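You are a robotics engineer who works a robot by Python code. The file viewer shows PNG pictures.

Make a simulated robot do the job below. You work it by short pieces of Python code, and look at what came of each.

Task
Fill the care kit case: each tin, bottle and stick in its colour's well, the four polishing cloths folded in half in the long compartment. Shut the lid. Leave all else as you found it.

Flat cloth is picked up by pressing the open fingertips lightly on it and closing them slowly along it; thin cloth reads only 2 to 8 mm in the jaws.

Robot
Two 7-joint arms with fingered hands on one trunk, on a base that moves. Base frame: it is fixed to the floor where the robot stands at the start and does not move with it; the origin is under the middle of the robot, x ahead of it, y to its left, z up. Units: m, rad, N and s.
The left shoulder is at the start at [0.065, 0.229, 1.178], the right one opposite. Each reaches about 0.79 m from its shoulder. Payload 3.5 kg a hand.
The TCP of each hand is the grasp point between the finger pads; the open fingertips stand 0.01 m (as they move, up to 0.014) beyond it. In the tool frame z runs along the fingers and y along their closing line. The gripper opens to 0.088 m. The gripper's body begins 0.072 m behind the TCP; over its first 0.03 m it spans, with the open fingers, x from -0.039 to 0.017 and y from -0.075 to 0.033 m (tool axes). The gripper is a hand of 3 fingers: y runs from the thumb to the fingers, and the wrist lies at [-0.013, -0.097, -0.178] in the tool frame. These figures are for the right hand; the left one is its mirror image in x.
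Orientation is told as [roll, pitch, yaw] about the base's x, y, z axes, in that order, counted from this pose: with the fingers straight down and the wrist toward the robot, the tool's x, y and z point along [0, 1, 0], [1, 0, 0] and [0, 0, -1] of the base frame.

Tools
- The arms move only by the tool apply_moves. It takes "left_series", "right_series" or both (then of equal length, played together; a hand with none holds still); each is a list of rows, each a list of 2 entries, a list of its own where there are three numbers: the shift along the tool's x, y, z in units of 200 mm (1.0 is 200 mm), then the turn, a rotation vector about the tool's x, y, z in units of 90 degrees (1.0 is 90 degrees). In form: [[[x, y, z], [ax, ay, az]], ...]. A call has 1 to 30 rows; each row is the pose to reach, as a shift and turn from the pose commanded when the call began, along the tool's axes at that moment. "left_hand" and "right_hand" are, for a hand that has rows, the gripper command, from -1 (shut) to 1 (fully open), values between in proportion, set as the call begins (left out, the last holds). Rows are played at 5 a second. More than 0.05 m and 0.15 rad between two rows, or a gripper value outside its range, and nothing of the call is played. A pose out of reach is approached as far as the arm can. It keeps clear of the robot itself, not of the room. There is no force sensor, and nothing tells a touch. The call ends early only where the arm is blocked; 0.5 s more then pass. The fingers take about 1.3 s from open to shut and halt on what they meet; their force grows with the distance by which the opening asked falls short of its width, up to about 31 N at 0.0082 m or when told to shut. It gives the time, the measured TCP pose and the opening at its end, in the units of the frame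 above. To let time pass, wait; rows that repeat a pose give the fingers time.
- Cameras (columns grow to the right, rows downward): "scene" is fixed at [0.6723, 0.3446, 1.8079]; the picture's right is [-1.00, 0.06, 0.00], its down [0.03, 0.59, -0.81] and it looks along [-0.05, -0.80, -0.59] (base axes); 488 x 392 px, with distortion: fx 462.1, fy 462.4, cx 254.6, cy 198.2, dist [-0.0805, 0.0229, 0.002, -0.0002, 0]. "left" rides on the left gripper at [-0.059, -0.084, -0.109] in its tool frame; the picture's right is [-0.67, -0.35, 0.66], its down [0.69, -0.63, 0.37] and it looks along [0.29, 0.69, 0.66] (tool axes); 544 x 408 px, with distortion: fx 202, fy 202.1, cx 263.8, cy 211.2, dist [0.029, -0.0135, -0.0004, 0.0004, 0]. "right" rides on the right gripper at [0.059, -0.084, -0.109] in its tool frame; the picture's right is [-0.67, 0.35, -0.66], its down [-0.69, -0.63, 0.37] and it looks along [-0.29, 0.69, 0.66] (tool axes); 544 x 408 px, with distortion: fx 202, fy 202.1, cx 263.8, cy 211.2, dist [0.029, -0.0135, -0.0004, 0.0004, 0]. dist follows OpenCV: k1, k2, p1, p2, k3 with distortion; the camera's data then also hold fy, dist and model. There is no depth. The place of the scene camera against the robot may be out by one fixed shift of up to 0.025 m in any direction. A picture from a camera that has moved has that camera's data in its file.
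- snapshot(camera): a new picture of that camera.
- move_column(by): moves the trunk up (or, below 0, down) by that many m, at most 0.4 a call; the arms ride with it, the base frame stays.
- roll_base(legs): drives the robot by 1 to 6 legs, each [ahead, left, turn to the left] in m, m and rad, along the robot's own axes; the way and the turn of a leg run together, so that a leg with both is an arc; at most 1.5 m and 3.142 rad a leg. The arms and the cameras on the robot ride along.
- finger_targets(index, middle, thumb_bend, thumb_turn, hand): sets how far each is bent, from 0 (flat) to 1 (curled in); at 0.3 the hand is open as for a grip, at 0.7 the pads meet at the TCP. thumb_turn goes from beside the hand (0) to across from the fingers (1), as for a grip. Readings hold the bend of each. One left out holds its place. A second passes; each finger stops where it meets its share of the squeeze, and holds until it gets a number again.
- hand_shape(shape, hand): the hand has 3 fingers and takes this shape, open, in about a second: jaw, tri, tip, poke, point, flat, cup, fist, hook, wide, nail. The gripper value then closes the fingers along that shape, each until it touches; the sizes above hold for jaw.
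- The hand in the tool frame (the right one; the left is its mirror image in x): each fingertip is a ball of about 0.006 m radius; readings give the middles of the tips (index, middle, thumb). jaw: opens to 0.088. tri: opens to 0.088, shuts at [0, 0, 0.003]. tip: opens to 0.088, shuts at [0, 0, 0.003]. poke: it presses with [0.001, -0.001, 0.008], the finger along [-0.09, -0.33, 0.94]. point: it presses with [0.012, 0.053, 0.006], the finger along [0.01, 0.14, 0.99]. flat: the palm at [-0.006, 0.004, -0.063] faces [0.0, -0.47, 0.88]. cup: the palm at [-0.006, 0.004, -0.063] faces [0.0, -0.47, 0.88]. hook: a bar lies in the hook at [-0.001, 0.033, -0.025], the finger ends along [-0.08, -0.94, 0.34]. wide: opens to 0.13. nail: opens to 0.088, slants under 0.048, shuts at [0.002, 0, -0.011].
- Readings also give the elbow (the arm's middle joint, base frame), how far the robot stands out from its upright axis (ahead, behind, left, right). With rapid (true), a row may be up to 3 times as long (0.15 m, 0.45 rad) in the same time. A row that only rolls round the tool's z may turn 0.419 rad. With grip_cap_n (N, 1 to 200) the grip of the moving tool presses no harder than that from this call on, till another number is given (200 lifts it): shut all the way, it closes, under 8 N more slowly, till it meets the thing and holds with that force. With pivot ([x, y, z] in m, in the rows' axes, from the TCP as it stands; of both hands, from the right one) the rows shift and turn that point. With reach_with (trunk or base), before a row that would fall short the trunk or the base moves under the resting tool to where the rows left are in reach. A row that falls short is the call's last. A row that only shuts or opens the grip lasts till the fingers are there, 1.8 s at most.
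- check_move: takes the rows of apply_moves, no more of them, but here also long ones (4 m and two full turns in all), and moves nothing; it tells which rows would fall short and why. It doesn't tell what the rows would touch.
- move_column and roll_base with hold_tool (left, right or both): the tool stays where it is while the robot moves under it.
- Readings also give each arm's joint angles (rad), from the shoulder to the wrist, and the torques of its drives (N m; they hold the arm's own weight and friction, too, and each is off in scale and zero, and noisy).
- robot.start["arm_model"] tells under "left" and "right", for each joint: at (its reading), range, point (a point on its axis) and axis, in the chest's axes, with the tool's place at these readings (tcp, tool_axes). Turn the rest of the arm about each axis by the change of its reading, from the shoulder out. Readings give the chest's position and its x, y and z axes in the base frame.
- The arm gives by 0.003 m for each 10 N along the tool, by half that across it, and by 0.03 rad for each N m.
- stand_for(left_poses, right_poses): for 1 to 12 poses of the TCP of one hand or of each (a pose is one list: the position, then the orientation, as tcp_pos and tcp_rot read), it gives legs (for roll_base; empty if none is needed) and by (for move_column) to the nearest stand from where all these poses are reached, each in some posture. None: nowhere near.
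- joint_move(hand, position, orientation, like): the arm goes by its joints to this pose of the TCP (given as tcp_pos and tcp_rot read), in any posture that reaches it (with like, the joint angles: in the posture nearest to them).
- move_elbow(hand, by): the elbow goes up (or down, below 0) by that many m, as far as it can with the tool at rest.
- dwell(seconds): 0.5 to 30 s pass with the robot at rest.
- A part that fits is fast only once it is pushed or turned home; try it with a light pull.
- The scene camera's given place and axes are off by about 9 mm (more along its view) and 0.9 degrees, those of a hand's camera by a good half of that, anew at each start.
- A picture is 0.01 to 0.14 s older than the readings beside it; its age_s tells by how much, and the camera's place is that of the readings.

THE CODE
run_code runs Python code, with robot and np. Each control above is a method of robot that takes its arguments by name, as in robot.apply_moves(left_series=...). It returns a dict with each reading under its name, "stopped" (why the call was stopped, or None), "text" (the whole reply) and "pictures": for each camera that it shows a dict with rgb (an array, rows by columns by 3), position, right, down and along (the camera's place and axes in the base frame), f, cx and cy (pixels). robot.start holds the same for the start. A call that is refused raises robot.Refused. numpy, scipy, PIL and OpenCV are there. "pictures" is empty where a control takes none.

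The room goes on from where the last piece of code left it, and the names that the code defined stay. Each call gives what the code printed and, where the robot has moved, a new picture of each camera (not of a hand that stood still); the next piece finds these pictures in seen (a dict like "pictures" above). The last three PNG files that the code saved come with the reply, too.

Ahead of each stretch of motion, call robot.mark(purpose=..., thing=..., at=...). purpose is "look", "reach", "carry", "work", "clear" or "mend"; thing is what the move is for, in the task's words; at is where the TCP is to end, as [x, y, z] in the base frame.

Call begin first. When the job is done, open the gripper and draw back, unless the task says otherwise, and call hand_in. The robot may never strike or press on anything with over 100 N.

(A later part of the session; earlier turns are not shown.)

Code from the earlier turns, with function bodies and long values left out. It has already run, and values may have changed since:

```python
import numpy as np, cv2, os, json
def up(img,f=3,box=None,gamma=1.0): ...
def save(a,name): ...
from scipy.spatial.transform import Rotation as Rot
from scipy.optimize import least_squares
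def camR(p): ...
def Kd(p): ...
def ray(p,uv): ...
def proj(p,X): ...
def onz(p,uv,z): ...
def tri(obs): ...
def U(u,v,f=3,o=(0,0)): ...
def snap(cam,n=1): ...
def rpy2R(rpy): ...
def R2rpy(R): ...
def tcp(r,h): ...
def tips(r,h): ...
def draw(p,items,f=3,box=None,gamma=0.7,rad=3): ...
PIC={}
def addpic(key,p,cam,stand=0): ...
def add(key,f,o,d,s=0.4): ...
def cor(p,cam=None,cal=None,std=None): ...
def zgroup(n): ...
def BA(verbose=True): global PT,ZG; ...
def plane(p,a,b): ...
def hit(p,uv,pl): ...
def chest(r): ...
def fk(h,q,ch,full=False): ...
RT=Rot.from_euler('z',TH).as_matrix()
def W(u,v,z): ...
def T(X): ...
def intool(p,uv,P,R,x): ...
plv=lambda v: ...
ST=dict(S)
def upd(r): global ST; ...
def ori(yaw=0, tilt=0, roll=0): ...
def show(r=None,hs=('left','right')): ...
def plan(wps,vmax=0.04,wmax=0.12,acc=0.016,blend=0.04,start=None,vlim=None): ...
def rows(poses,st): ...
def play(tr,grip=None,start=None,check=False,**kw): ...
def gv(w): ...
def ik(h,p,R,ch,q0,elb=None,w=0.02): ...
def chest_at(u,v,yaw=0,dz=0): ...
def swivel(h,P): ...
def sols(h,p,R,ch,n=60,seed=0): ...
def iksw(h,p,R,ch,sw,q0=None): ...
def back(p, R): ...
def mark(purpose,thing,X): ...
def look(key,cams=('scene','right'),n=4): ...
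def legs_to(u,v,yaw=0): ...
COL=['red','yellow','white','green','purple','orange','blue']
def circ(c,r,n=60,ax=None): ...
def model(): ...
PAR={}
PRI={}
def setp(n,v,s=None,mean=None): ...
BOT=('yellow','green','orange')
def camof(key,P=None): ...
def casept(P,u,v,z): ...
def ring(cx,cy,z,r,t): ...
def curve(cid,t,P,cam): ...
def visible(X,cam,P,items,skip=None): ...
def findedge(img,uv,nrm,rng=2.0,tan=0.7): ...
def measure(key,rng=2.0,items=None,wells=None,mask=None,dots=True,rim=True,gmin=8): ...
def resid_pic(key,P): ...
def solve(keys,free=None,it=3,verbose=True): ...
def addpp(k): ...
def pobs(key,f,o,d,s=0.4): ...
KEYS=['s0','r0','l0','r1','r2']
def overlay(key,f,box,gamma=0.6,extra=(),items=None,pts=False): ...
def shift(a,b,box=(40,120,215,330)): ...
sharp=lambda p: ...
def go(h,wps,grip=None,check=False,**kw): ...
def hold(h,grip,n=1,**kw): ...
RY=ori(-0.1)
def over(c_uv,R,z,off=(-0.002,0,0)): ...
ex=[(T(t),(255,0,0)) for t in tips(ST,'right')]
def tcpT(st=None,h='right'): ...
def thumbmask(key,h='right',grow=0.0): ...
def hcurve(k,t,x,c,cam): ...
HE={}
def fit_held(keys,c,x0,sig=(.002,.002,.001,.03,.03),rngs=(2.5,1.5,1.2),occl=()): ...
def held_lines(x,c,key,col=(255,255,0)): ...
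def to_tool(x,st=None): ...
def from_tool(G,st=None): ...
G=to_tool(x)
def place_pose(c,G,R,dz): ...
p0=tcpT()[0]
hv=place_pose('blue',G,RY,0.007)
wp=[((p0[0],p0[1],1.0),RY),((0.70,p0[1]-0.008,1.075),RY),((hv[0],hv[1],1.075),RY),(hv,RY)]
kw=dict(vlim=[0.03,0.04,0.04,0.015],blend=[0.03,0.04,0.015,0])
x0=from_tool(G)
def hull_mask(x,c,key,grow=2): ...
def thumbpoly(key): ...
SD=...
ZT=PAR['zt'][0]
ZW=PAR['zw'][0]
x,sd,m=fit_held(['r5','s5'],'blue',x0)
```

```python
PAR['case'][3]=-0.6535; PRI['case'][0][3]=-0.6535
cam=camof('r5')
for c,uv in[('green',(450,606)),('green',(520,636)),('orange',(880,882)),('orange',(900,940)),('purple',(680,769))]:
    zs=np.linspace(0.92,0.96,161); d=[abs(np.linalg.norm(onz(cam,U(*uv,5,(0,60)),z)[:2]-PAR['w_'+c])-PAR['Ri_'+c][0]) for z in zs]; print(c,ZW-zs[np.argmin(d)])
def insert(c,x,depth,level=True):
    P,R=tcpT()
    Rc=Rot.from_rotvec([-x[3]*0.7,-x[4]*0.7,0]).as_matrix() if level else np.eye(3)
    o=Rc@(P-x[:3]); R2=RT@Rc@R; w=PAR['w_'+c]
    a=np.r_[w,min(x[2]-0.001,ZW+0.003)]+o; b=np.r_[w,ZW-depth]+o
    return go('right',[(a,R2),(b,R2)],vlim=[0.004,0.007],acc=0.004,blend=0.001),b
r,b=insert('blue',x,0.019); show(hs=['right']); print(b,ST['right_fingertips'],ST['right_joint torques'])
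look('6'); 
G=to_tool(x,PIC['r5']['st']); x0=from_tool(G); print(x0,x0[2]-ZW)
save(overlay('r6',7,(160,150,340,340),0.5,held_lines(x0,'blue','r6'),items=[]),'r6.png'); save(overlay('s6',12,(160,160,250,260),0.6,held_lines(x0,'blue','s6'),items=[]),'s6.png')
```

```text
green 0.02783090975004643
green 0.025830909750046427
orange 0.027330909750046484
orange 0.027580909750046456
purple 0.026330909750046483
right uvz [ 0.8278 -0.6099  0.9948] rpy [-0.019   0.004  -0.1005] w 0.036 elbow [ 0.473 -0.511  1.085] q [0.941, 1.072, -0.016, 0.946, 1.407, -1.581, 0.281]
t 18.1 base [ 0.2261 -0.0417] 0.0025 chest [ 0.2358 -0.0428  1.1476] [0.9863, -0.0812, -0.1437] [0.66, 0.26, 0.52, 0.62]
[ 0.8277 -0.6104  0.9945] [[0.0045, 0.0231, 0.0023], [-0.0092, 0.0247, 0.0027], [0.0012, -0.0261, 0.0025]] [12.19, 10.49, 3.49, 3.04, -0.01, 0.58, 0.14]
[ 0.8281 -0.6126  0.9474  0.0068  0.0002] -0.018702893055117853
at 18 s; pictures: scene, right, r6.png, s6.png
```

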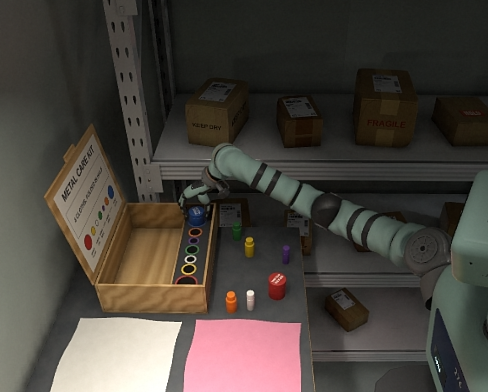

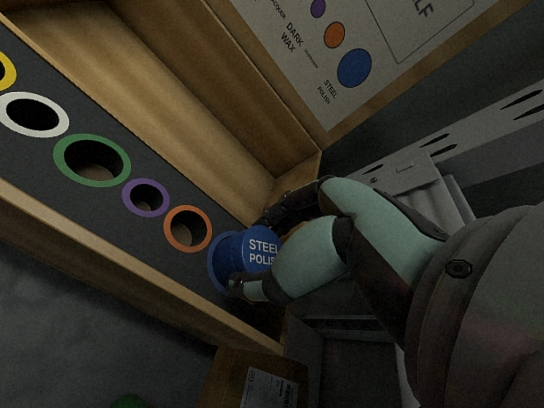

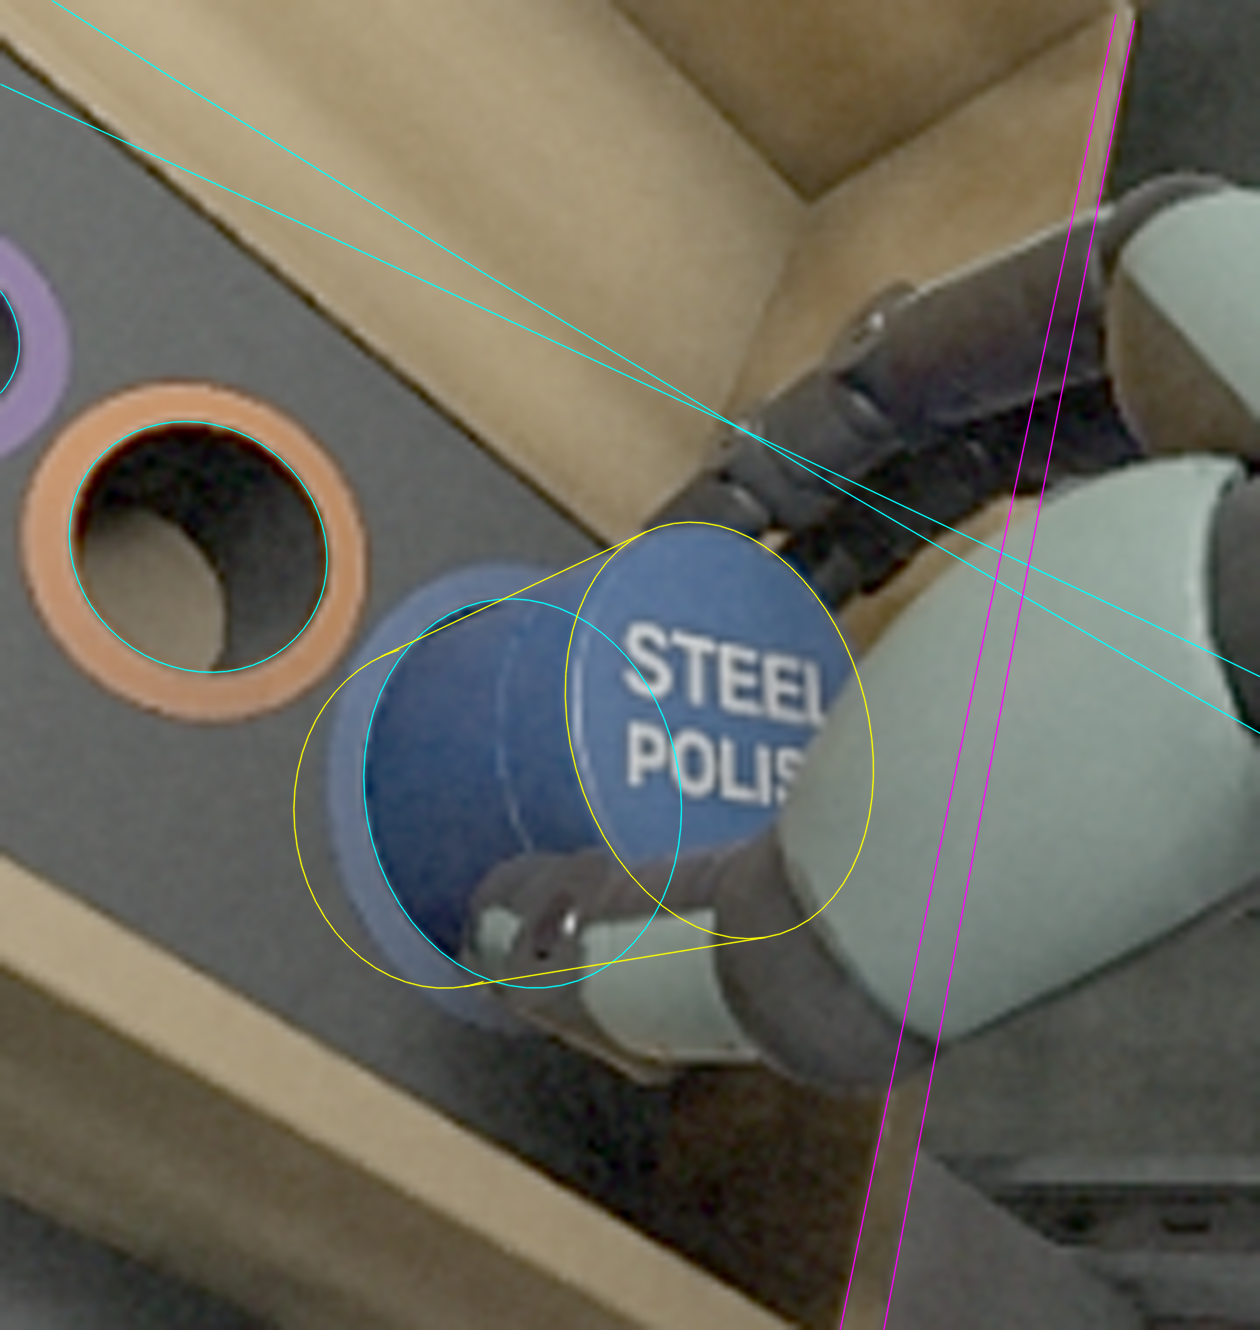

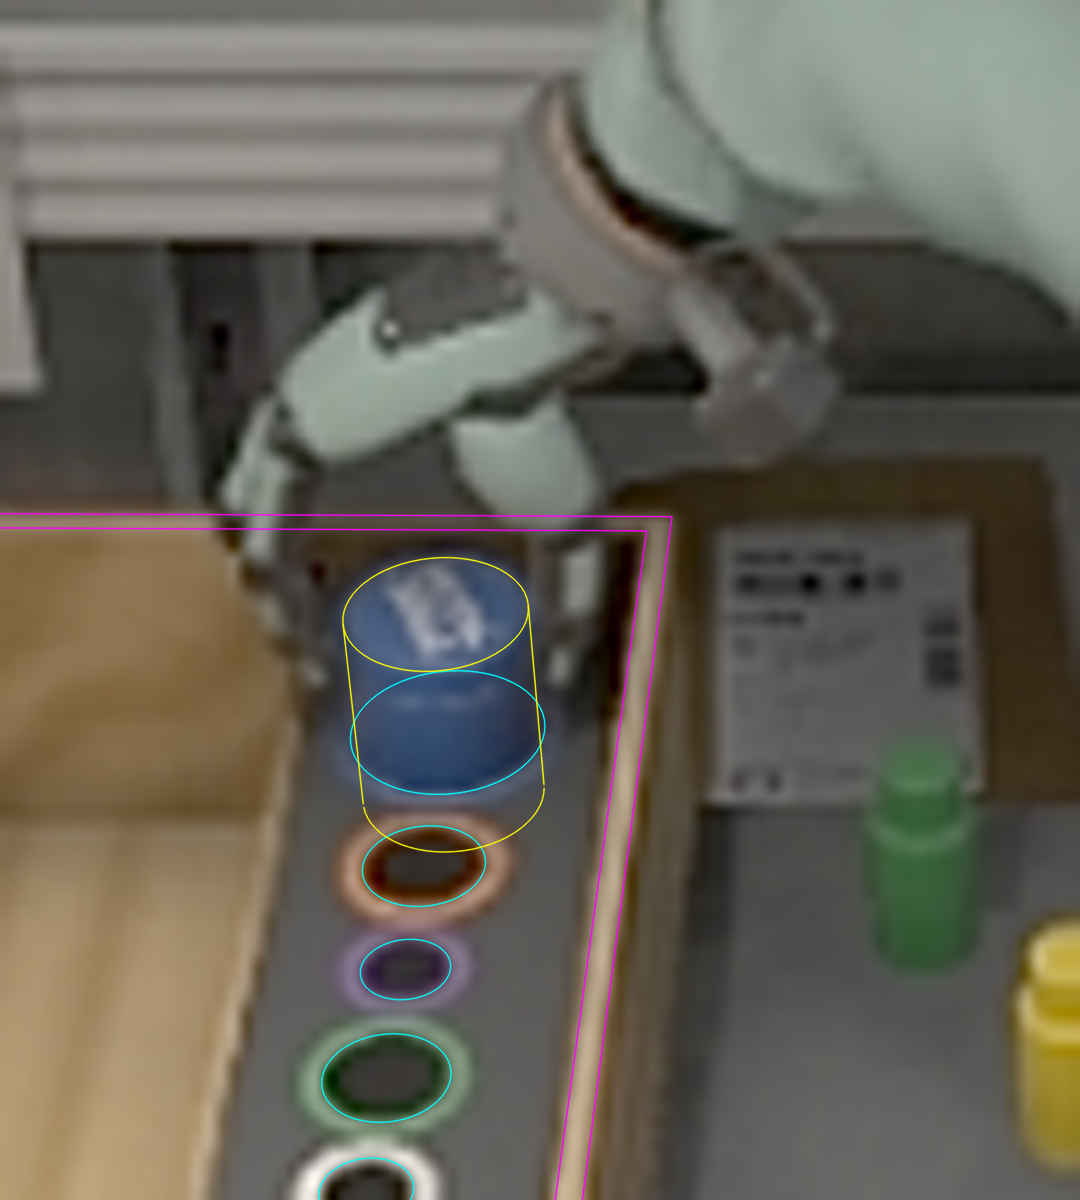

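```python
P,R=tcpT(); Rw=RT@R
r=go('right',[(P+[0,0,-0.0072],Rw)],acc=0.004); show(hs=['right'])
P,R=tcpT()
mark('clear','blue tin',W(P[0],P[1],1.035))
r=hold('right',gv(0.052)); print(ST['right_grip_width'],ST['right_fingertips'],ST['clock'])
r=go('right',[(np.r_[P[:2],1.035],Rw)],vlim=[0.025]); show(hs=['right'])
look('7',n=3)
def seated(c): return np.r_[PAR['w_'+c],ZW-0.027,0,0]
save(overlay('r7',7,(160,150,340,340),0.5,held_lines(seated('blue'),'blue','r7'),items=[]),'r7.png'); save(overlay('s7',12,(160,160,250,260),0.6,held_lines(seated('blue'),'blue','s7'),items=[]),'s7.png')
```

```text
right uvz [ 0.8282 -0.6105  0.9878] rpy [-0.019   0.004  -0.1005] w 0.036 elbow [ 0.472 -0.51   1.082] q [0.932, 1.065, -0.014, 0.942, 1.4, -1.562, 0.269]
t 18.9 base [ 0.2261 -0.0417] 0.0025 chest [ 0.2358 -0.0428  1.1476] [0.9863, -0.0812, -0.1436] [0.66, 0.26, 0.52, 0.62]
0.0513 [[0.005, 0.0328, 0.0028], [-0.0087, 0.0327, 0.004], [-0.0001, -0.033, 0.0031]] 20.1
right uvz [ 0.8287 -0.6099  1.035 ] rpy [-0.019   0.004  -0.1005] w 0.0513 elbow [ 0.481 -0.51   1.107] q [1.037, 1.096, -0.026, 0.915, 1.435, -1.672, 0.311]
t 21.4 base [ 0.2261 -0.0417] 0.0025 chest [ 0.2358 -0.0426  1.1476] [0.9863, -0.0813, -0.1436] [0.67, 0.26, 0.52, 0.62]
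at 21 s; pictures: scene, right, r7.png, s7.png
```

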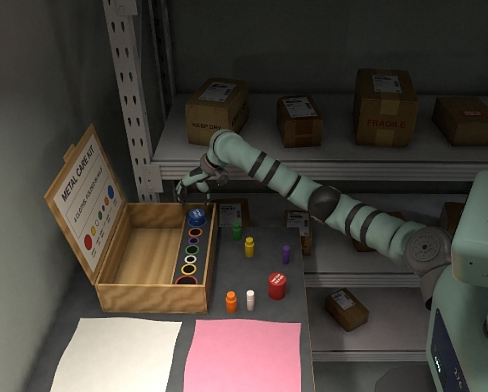

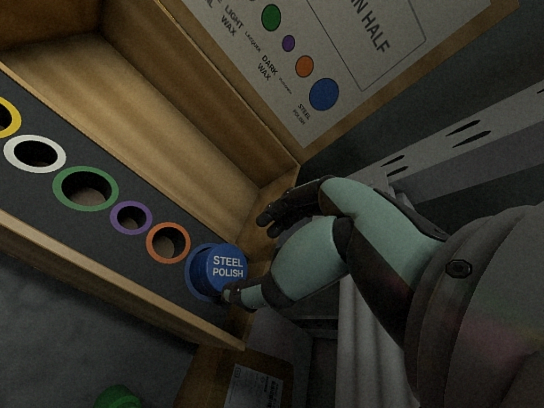

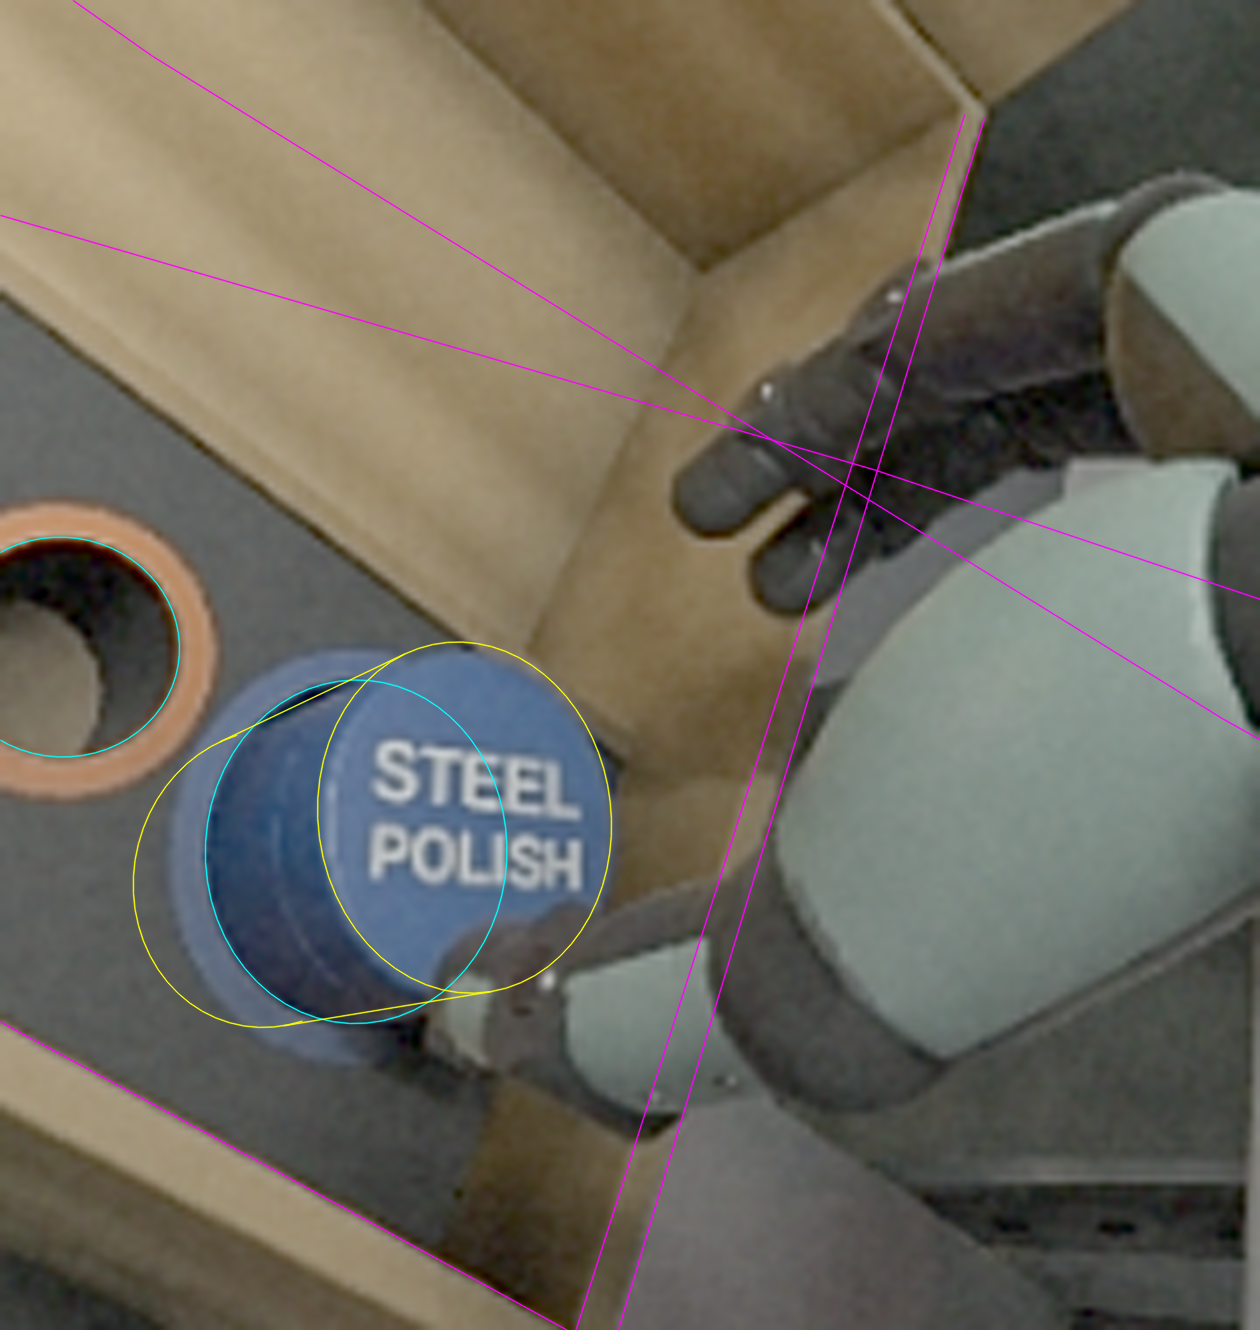

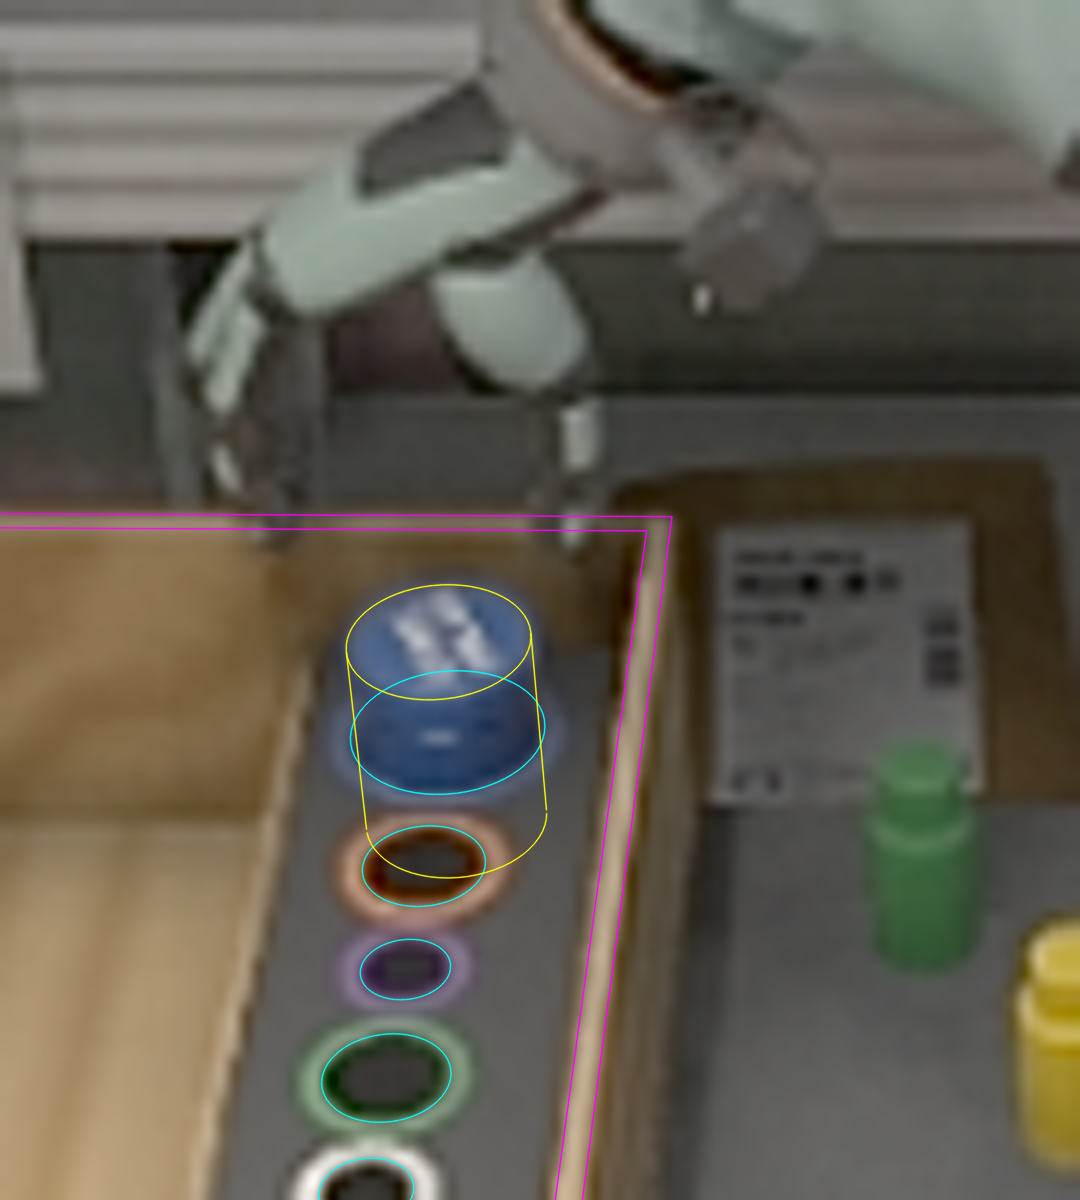

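```python
def proj_safe(cam,X):
    d=(np.atleast_2d(X)-cam['position']); return np.all(d@cam['along']>0.45*np.linalg.norm(d,axis=1))
_draw=draw
def draw(p,items,f=3,box=None,gamma=0.7,rad=3):
    out=[]
    for X,c in items:
        X=np.array(X,float)
        if X.ndim==2:
            d=X-p['position']; X=X[d@p['along']>0.48*np.linalg.norm(d,axis=1)]
            if len(X)<2: continue
        out.append((X,c))
    return _draw(p,out,f,box,gamma,rad)
LEFT=[c for c in COL if c!='blue']; NK=8
def nk():
    global NK; NK+=1; return str(NK)
def box_at(key,X,w,h=None):
    h=h or w; uv=proj(camof(key),X); H,Wd=PIC[key]['rgb'].shape[:2]
    x0=int(np.clip(uv[0]-w/2,0,Wd-w)); y0=int(np.clip(uv[1]-h/2,0,H-h)); return (x0,y0,x0+w,y0+h)
def pair(k,x,c,name='v.png',items=None):
    a=overlay('r'+k,6,(175,185,315,335),0.5,held_lines(x,c,'r'+k),items=[])
    b=overlay('s'+k,15,box_at('s'+k,x[:3]+[0,0,0.035],56,60),0.6,held_lines(x,c,'s'+k),items=[])
    save(np.hstack([a,b]),name)
def reach_item(c,yaw,zg,w,via=()):
    R=ori(yaw); g=over(PAR['i_'+c],R,ZT+zg); p0=tcpT()[0]
    wp=list(via)+[((g[0],g[1],max(1.0,p0[2]-0.005) if not via else 1.0),R),(g,R)]
    kw=dict(vlim=[0.04]*(len(wp)-1)+[0.018],blend=[0.03]*(len(wp)-2)+[0.025,0])
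    r=go('right',wp,check=True,**kw)
    assert 'every row' in r['text']
    mark('reach',NAME[c],W(*g)); r=go('right',wp,grip=gv(w),**kw); show(hs=['right']); print('aim',np.array(g),ST['right_fingertips'])
    k=nk(); look(k,n=3); return k
NAME=dict(red='red tin',blue='blue tin',yellow='yellow bottle',green='green bottle',orange='orange bottle',white='white stick',purple='purple stick')
k=reach_item('orange',-0.7,0.0505,0.036)
pair(k,np.r_[PAR['i_orange'],ZT,0,0],'orange')
```

```text
13 rows; every row is in reach
right uvz [ 0.7192 -0.3481  0.9507] rpy [ 0.002   0.003  -0.6985] w 0.0362 elbow [ 0.46  -0.515  1.066] q [0.869, 1.114, -0.586, 2.08, 1.58, -2.339, 2.391]
t 24.4 base [ 0.2261 -0.0417] 0.0025 chest [ 0.2356 -0.0421  1.147 ] [0.9862, -0.0813, -0.144] [0.54, 0.26, 0.52, 0.55]
aim [ 0.7196 -0.3486  0.9516] [[0.0049, 0.0239, 0.0027], [-0.0097, 0.024, 0.0039], [0.0003, -0.0253, 0.0024]]
at 24 s; pictures: scene, right, v.png
```

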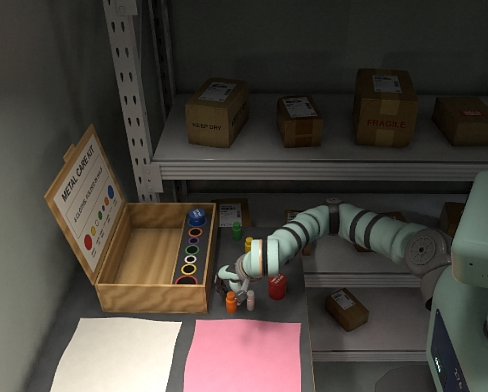

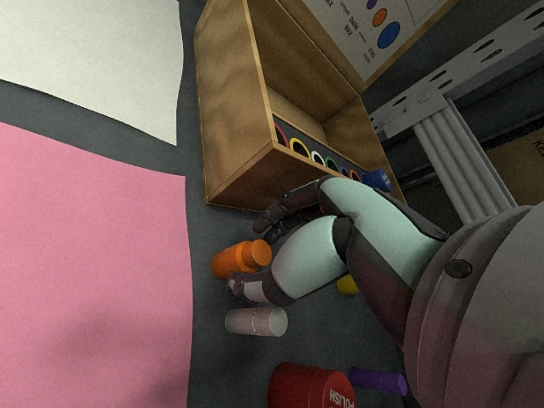

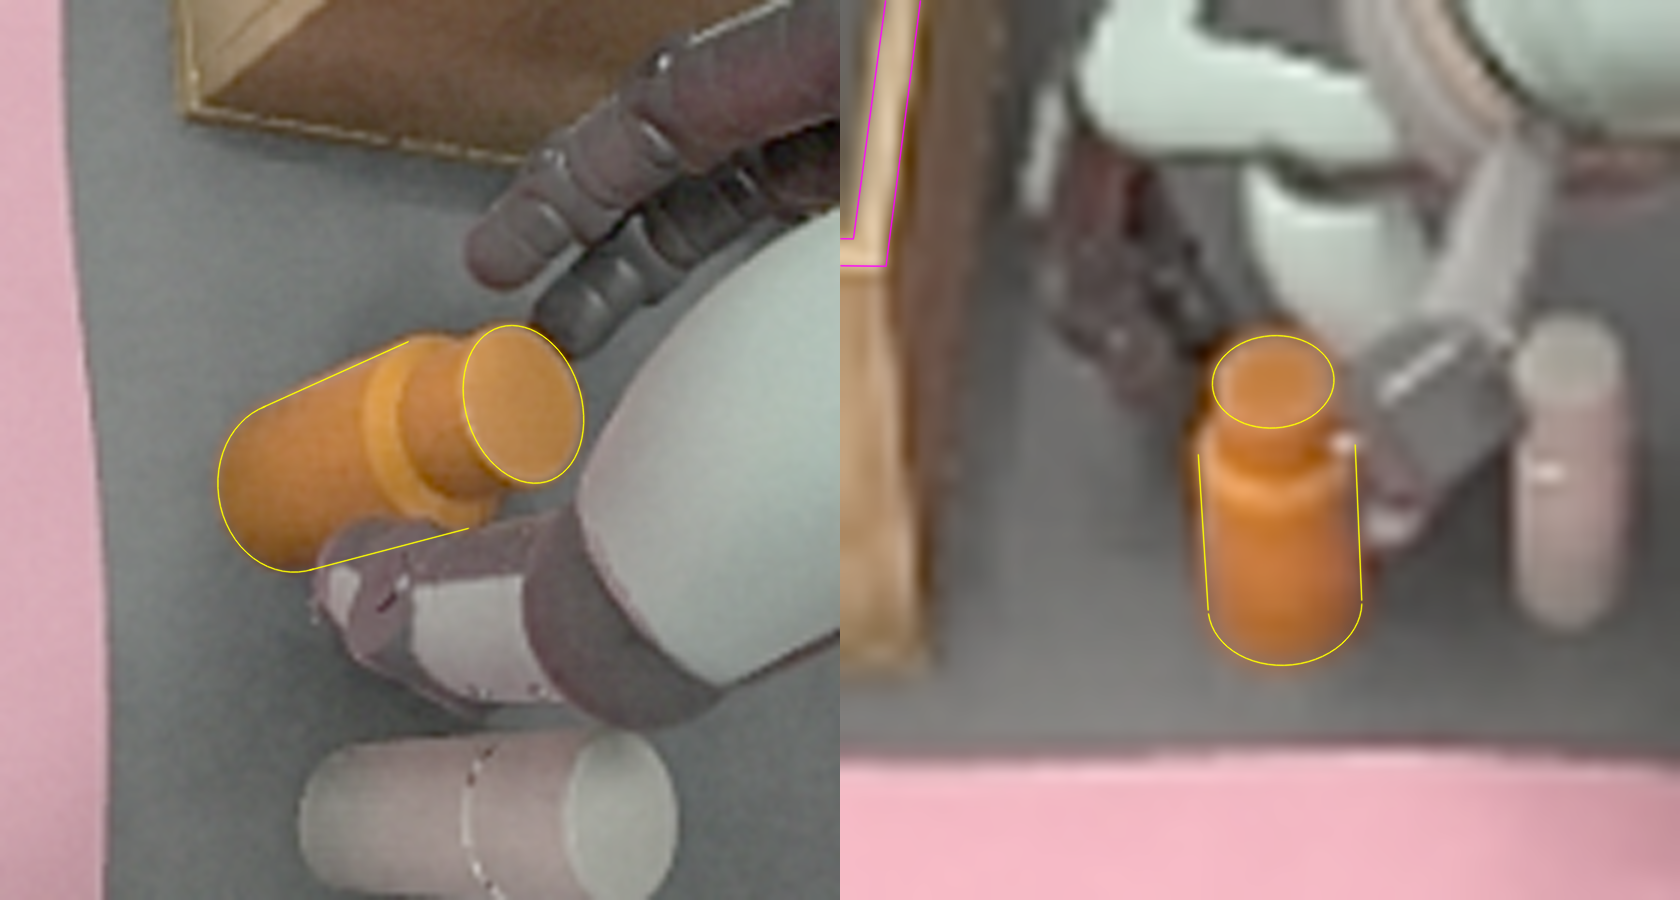

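```python
def addcal(k,items,wells,rng=(2.0,1.2),extra=[]):
    key='r'+k; PIC[key]['items']=items; PIC[key]['wells']=wells; PIC[key]['mask']=thumbpoly(key)+list(extra); addpp(key); KEYS.append(key)
    for g in rng: measure(key,g)
addcal(k,['orange','white','red','purple'],[],rng=(2.0,))
SD=solve(KEYS,it=2,verbose=False); measure('r'+k,1.2); SD=solve(KEYS,it=2); ZT=PAR['zt'][0]; ZW=PAR['zw'][0]
for n in('cal_right','zt','zw','i_orange','w_orange','pp_r'+k): print(n,PAR[n],SD[n])
def grab(c,cap=8):
    kp='r'+str(NK)
    r=hold('right',-1,grip_cap_n=cap); print('w',ST['right_grip_width'],ST['right_fingertips'])
    k=nk(); look(k,n=3)
    if 'pp_'+kp in PAR: addpp('r'+k); PAR['pp_r'+k]=PAR['pp_'+kp].copy()
    x,sd,m=fit_held(['r'+k,'s'+k],c,np.r_[PAR['i_'+c],ZT,0,0],rngs=(3.5,2,1.2),occl=[o for o in LEFT if o!=c]); print(x,sd,m)
    G=to_tool(x); print('G',G); pair(k,x,c); return G
G=grab('orange')
```

```text
{'s0': (780, 0.31), 'r0': (553, 0.28), 'l0': (456, 0.46), 'r1': (353, 0.18), 'r2': (580, 0.23), 'r3': (197, 0.33), 'r5': (313, 0.21), 'r9': (177, 0.32)}
cal_right [ 0.0033 -0.0021 -0.0036 -0.0013 -0.0005 -0.0038] [0.0007 0.0007 0.0008 0.0012 0.001  0.0012]
zt [0.901] [0.0009]
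zw [0.9661] [0.0009]
i_orange [ 0.7181 -0.3502] [0.0006 0.0006]
w_orange [ 0.8278 -0.5648] [0.0007 0.0007]
pp_r9 [ 0.0001 -0.0001 -0.0003 -0.0008  0.0008 -0.0011] [0.0004 0.0004 0.0003 0.0007 0.0008 0.0007]
w 0.0136 [[0.0047, 0.0102, 0.0029], [-0.0102, 0.0122, 0.0039], [0.0001, -0.0148, 0.0023]]
[ 0.7164 -0.3486  0.9017  0.011  -0.0187] [0.0001 0.0004 0.0007 0.0069 0.005 ] 0.4123035810063896
G (array([-0.0023, -0.0018,  0.0494]), array([-0.0184, -0.0102, -0.9998]))
at 26 s; pictures: scene, right, v.png
```

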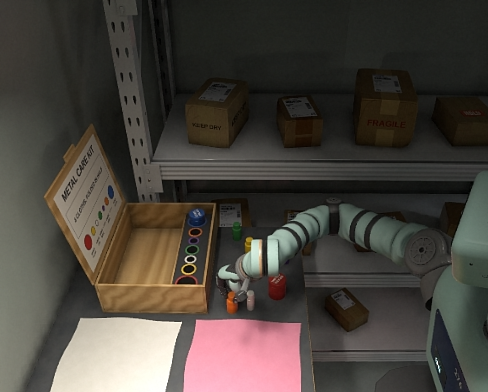

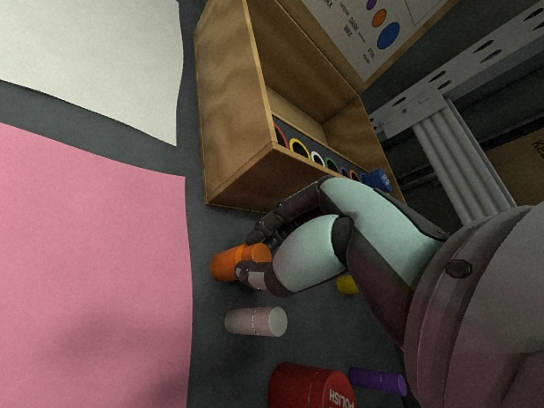

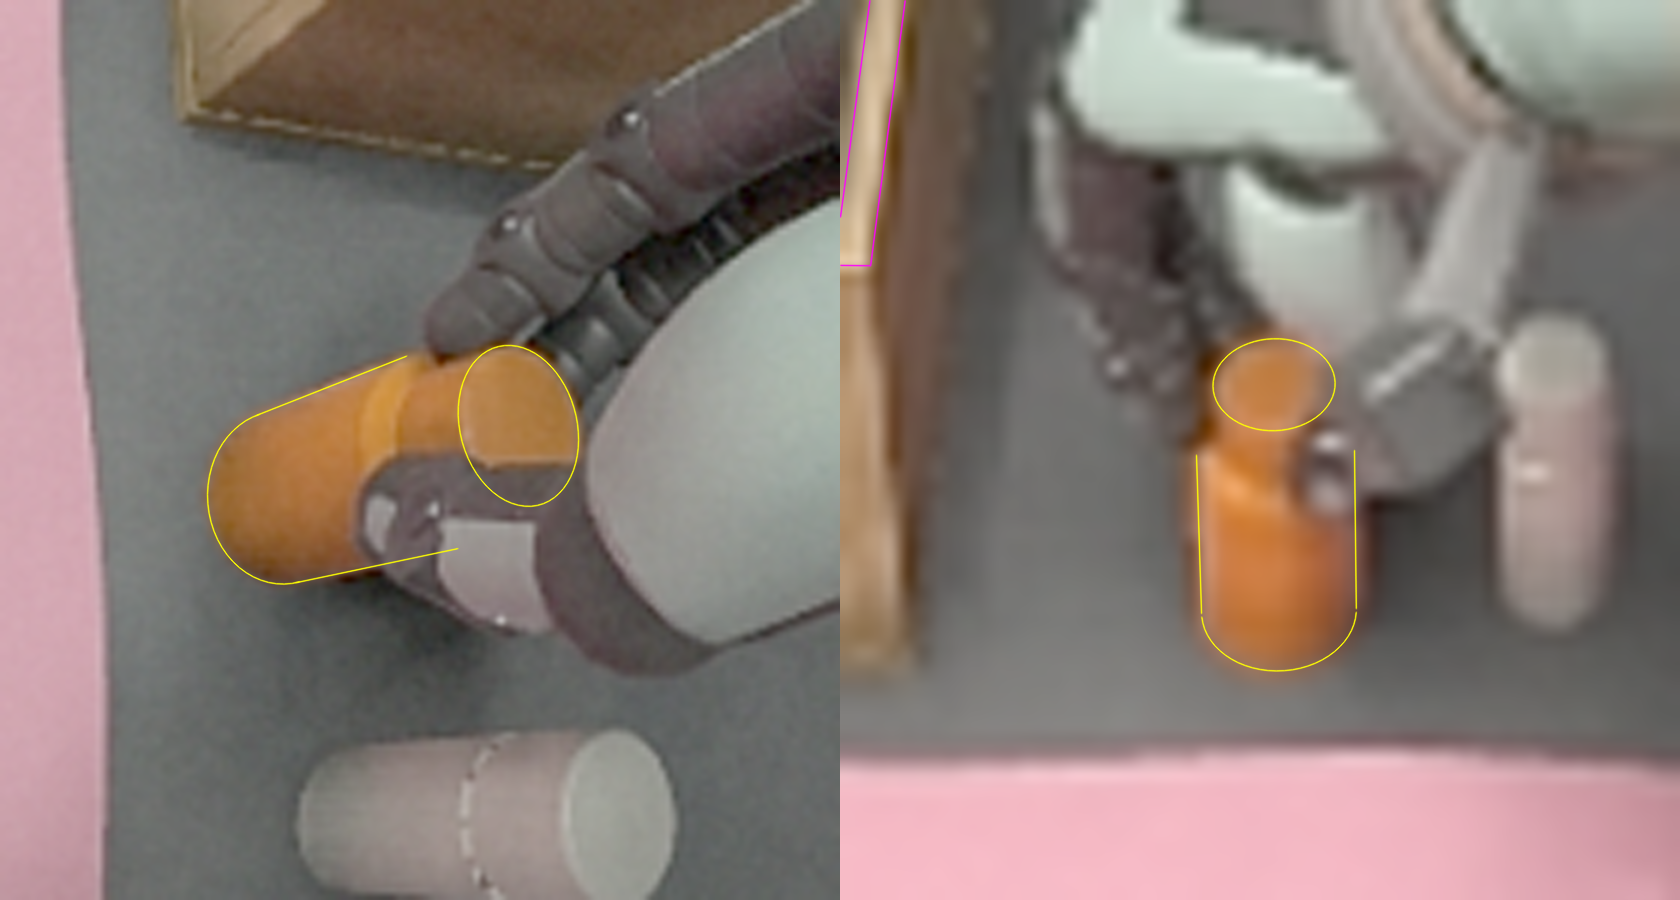

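```python
DONE=['blue']
def carry_item(c,G,yaw=-0.1,lift=None):
    p0,R_=tcpT(); Rs=RT@R_; R=ori(yaw); hv=place_pose(c,G,R,0.007); zc=1.0+0.022+G[0][2]
    def mix(s): return Rs@Rot.from_rotvec(s*Rot.from_matrix(Rs.T@R).as_rotvec()).as_matrix()
    if p0[0]>0.66: wp=[((p0[0],p0[1],zc),Rs)]
    else:
        s=(0.70-p0[0])/(hv[0]-p0[0]); wp=[((p0[0],p0[1],0.975+G[0][2]*0.6),Rs),((0.70,p0[1]+s*(hv[1]-p0[1]),zc),mix(s))]
    wp+=[((hv[0],hv[1],zc),R),(hv,R)]
    kw=dict(vlim=[0.03]+[0.04]*(len(wp)-2)+[0.015],blend=[0.03]*(len(wp)-2)+[0.015,0])
    r=go('right',wp,check=True,**kw); assert 'every row' in r['text']
    mark('carry',NAME[c],W(*place_pose(c,G,R,-0.026))); r=go('right',wp,**kw); show(hs=['right']); print(ST['right_fingertips'])
    LEFT.remove(c)
    k=nk(); look(k,n=3); return measure_hover(c,G,k)
def measure_hover(c,G,k):
    x0=from_tool(G); key='r'+k
    PIC[key]['items']=[]; PIC[key]['wells']=[o for o in COL if o not in DONE]
    PIC[key]['mask']=thumbpoly(key)+[hull_mask(x0,c,key,3)]+[hull_mask(seated(o),o,key) for o in DONE]; addpp(key)
    for g in(2.0,1.2): measure(key,g); solve([key],free=['pp_'+key],it=2,verbose=False)
    x,sd,m=fit_held([key,'s'+k],c,x0,rngs=(3.5,2,1.2)); print('pp',PAR['pp_'+key],'\npred',x0,'\nfit',x,sd,m,'offset',x[:2]-PAR['w_'+c],x[2]-ZW)
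    pair(k,x,c); return x
x=carry_item('orange',G)
```

```text
15 rows; every row is in reach
right uvz [ 0.8286 -0.5634  1.0236] rpy [-0.003  -0.003  -0.0995] w 0.0113 elbow [ 0.472 -0.51   1.082] q [0.93, 1.065, -0.019, 1.14, 1.442, -1.705, 0.499]
t 29.4 base [ 0.2261 -0.0417] 0.0025 chest [ 0.2357 -0.0427  1.148 ] [0.9864, -0.0812, -0.1431] [0.65, 0.26, 0.52, 0.58]
[[0.0051, 0.0091, 0.003], [-0.0096, 0.0117, 0.0036], [0.0002, -0.0154, 0.003]]
pp [-0.0002 -0.0002 -0.0003 -0.0001 -0.     -0.0004] 
pred [ 0.8268 -0.5657  0.9742  0.014  -0.0147] 
fit [ 0.8276 -0.5658  0.9728  0.0272 -0.0048] [0.0002 0.0002 0.0004 0.0047 0.0055] 0.41731183592709065 offset [-0.0001 -0.001 ] 0.006640861115429164
at 29 s; pictures: scene, right, v.png
```

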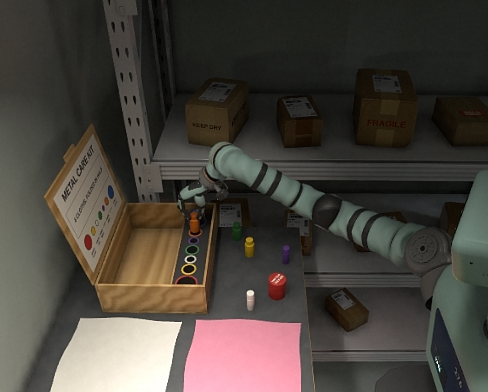

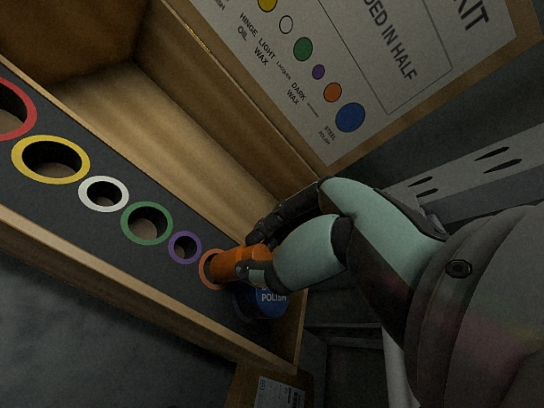

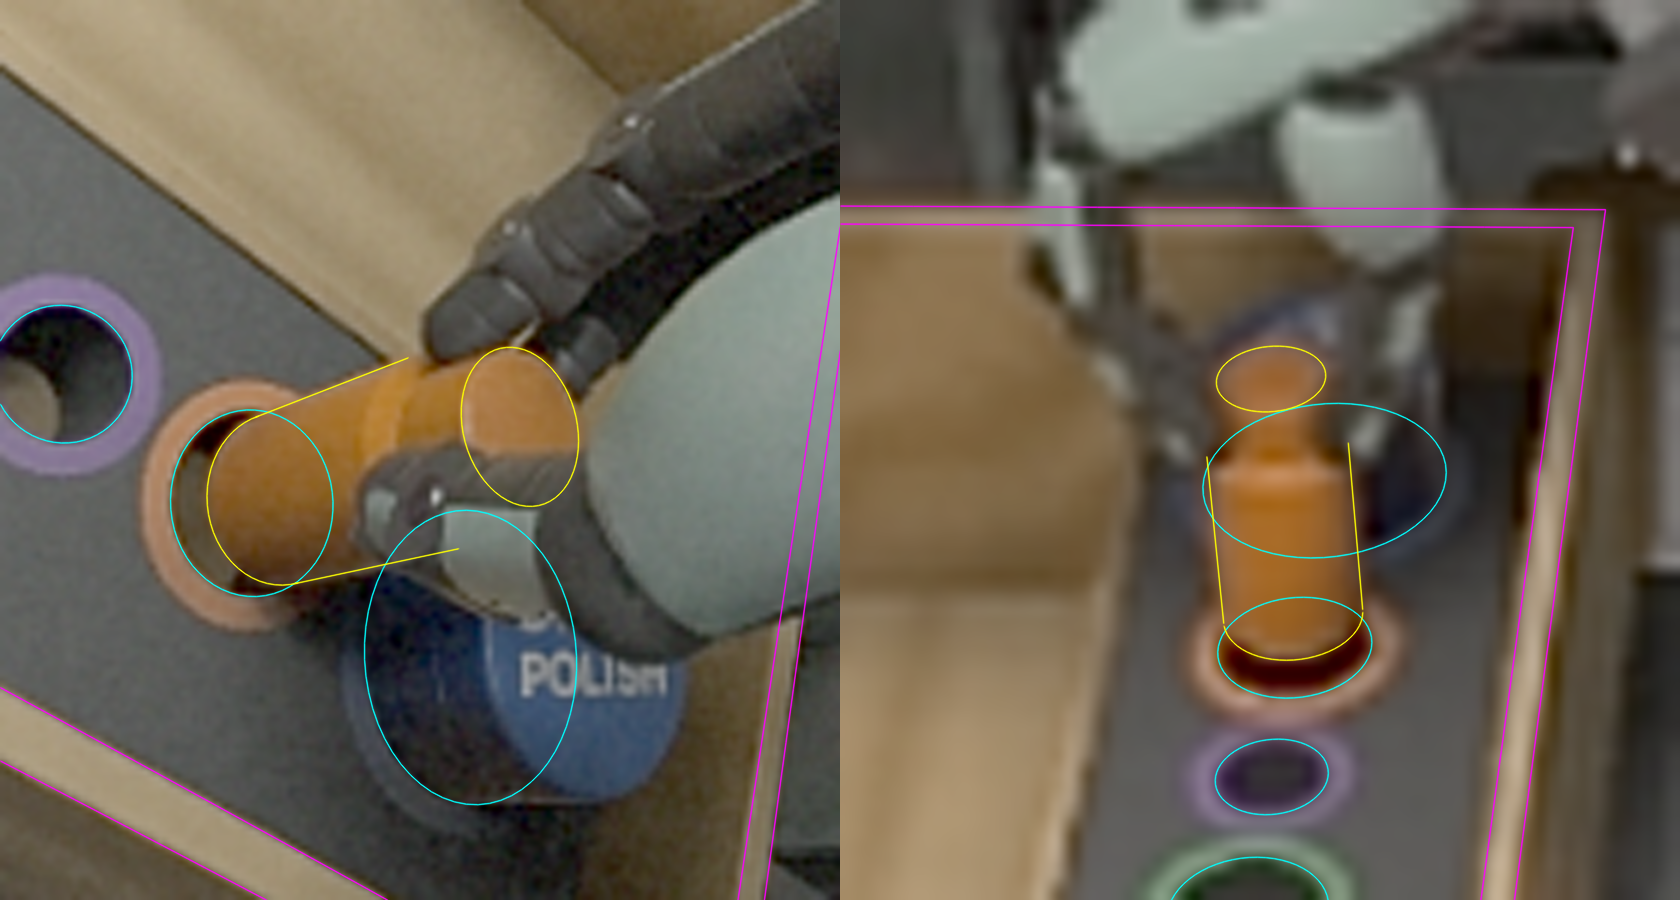

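```python
def insert(c,x,depth=0.0255,k_lev=0.5):
    G=to_tool(x); P,R=tcpT()
    Rc=Rot.from_rotvec([-x[3]*k_lev,-x[4]*k_lev,0]).as_matrix()
    o=Rc@(P-x[:3]); R2=RT@Rc@R; w=PAR['w_'+c]
    a=np.r_[w,min(x[2]-0.001,ZW+0.003)]+o; b=np.r_[w,ZW-depth]+o
    f0=np.array(ST['right_fingertips'])
    r=go('right',[(a,R2),(b,R2)],vlim=[0.004,0.008],acc=0.004,blend=0.001); show(hs=['right'])
    print('short by',tcpT()[0]-b,'tips moved',np.abs(np.array(ST['right_fingertips'])-f0).max())
    kp='r'+str(NK); k=nk(); look(k,n=2); x0=from_tool(G); pair(k,x0,c)
    # did the thing move in the fingers?
    cam=camof('r'+k); uv=proj(cam,hcurve('top',np.linspace(0,6.28,20),x0,c,cam)); bx=np.r_[uv.min(0)-3,uv.max(0)+3].astype(int)
    try: print('top shift px',shift(PIC[kp],PIC['r'+k],bx))
    except Exception as e: print('no shift',e)
    return G
G=insert('orange',x)
```

```text
right uvz [ 0.8295 -0.5612  0.9918] rpy [-0.017  -0.003  -0.1005] w 0.0128 elbow [ 0.466 -0.51   1.066] q [0.867, 1.038, -0.024, 1.161, 1.389, -1.628, 0.475]
t 31.1 base [ 0.2261 -0.0417] 0.0025 chest [ 0.2354 -0.0426  1.148 ] [0.9864, -0.0813, -0.1429] [0.66, 0.26, 0.52, 0.57]
short by [0.0007 0.0005 0.0004] tips moved 0.0006000000000000003
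top shift px [ 0.0395 -0.025 ]
at 31 s; pictures: scene, right, v.png
```

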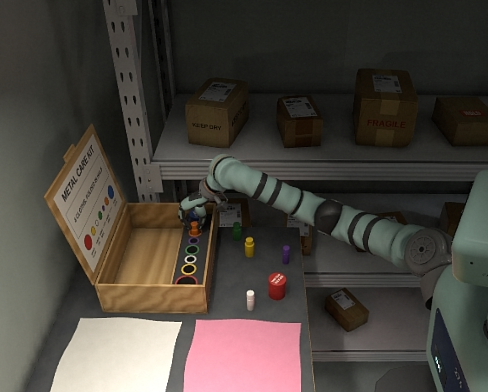

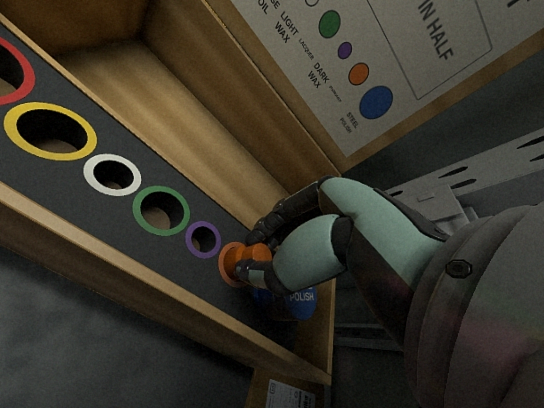

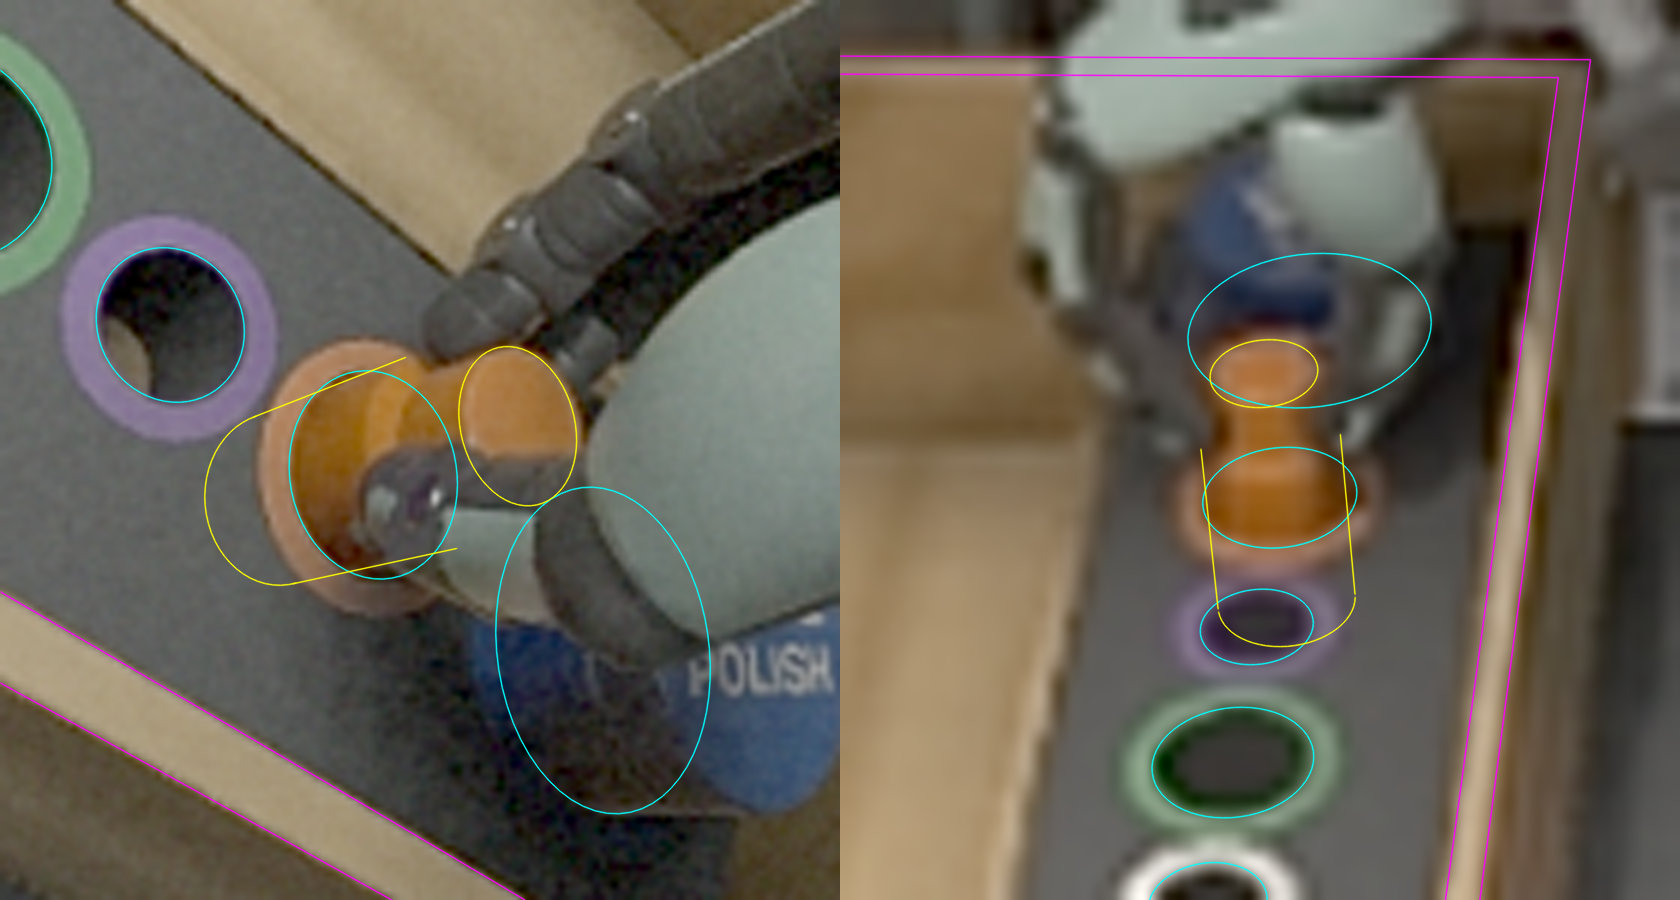

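```python
def release(c,w):
    P,R=tcpT(); mark('clear',NAME[c],W(*P)); r=hold('right',gv(w)); DONE.append(c); print('open',ST['right_grip_width'])
    return [((P[0],P[1],1.045),RT@R)]
def reach_item(c,yaw,zg,w,via=()):
    R=ori(yaw); g=over(PAR['i_'+c],R,ZT+zg)
    wp=list(via); p0=np.array(wp[-1][0]); Rs=wp[-1][1]
    if g[0]<0.68:
        s=(0.715-p0[0])/(g[0]-p0[0]); wp.append(((0.715,p0[1]+s*(g[1]-p0[1]),1.035),Rs@Rot.from_rotvec(s*Rot.from_matrix(Rs.T@R).as_rotvec()).as_matrix()))
        wp.append(((g[0],g[1],1.0),R))
    else: wp.append(((g[0],g[1],1.035),R))
    wp.append((g,R))
    kw=dict(vlim=[0.025]+[0.04]*(len(wp)-2)+[0.018],blend=[0.025]+[0.03]*(len(wp)-3)+[0.025,0])
    r=go('right',wp,check=True,**kw); assert 'every row' in r['text']
    mark('reach',NAME[c],W(*g)); r=go('right',wp,grip=None if w is None else gv(w),**kw); show(hs=['right']); print('aim',np.array(g),ST['right_fingertips'])
    k=nk(); look(k,n=3); pair(k,np.r_[PAR['i_'+c],ZT,0,0],c); return k
via=release('orange',0.034)
k=reach_item('purple',-0.1,0.047,None,via)
```

```text
open 0.0333
13 rows; every row is in reach
right uvz [ 0.5778 -0.5136  0.9478] rpy [ 0.002   0.     -0.1035] w 0.0336 elbow [ 0.233 -0.532  0.977] q [-0.141, 0.915, 0.667, 2.217, 1.614, -1.859, 0.822]
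t 35.7 base [ 0.2261 -0.0417] 0.0025 chest [ 0.2341 -0.0425  1.1481] [0.9866, -0.0813, -0.1418] [0.54, 0.26, 0.52, 0.56]
aim [ 0.5787 -0.5138  0.948 ] [[0.0049, 0.0232, 0.0021], [-0.0088, 0.0231, 0.0036], [0.0002, -0.0243, 0.0025]]
at 36 s; pictures: scene, right, v.png
```

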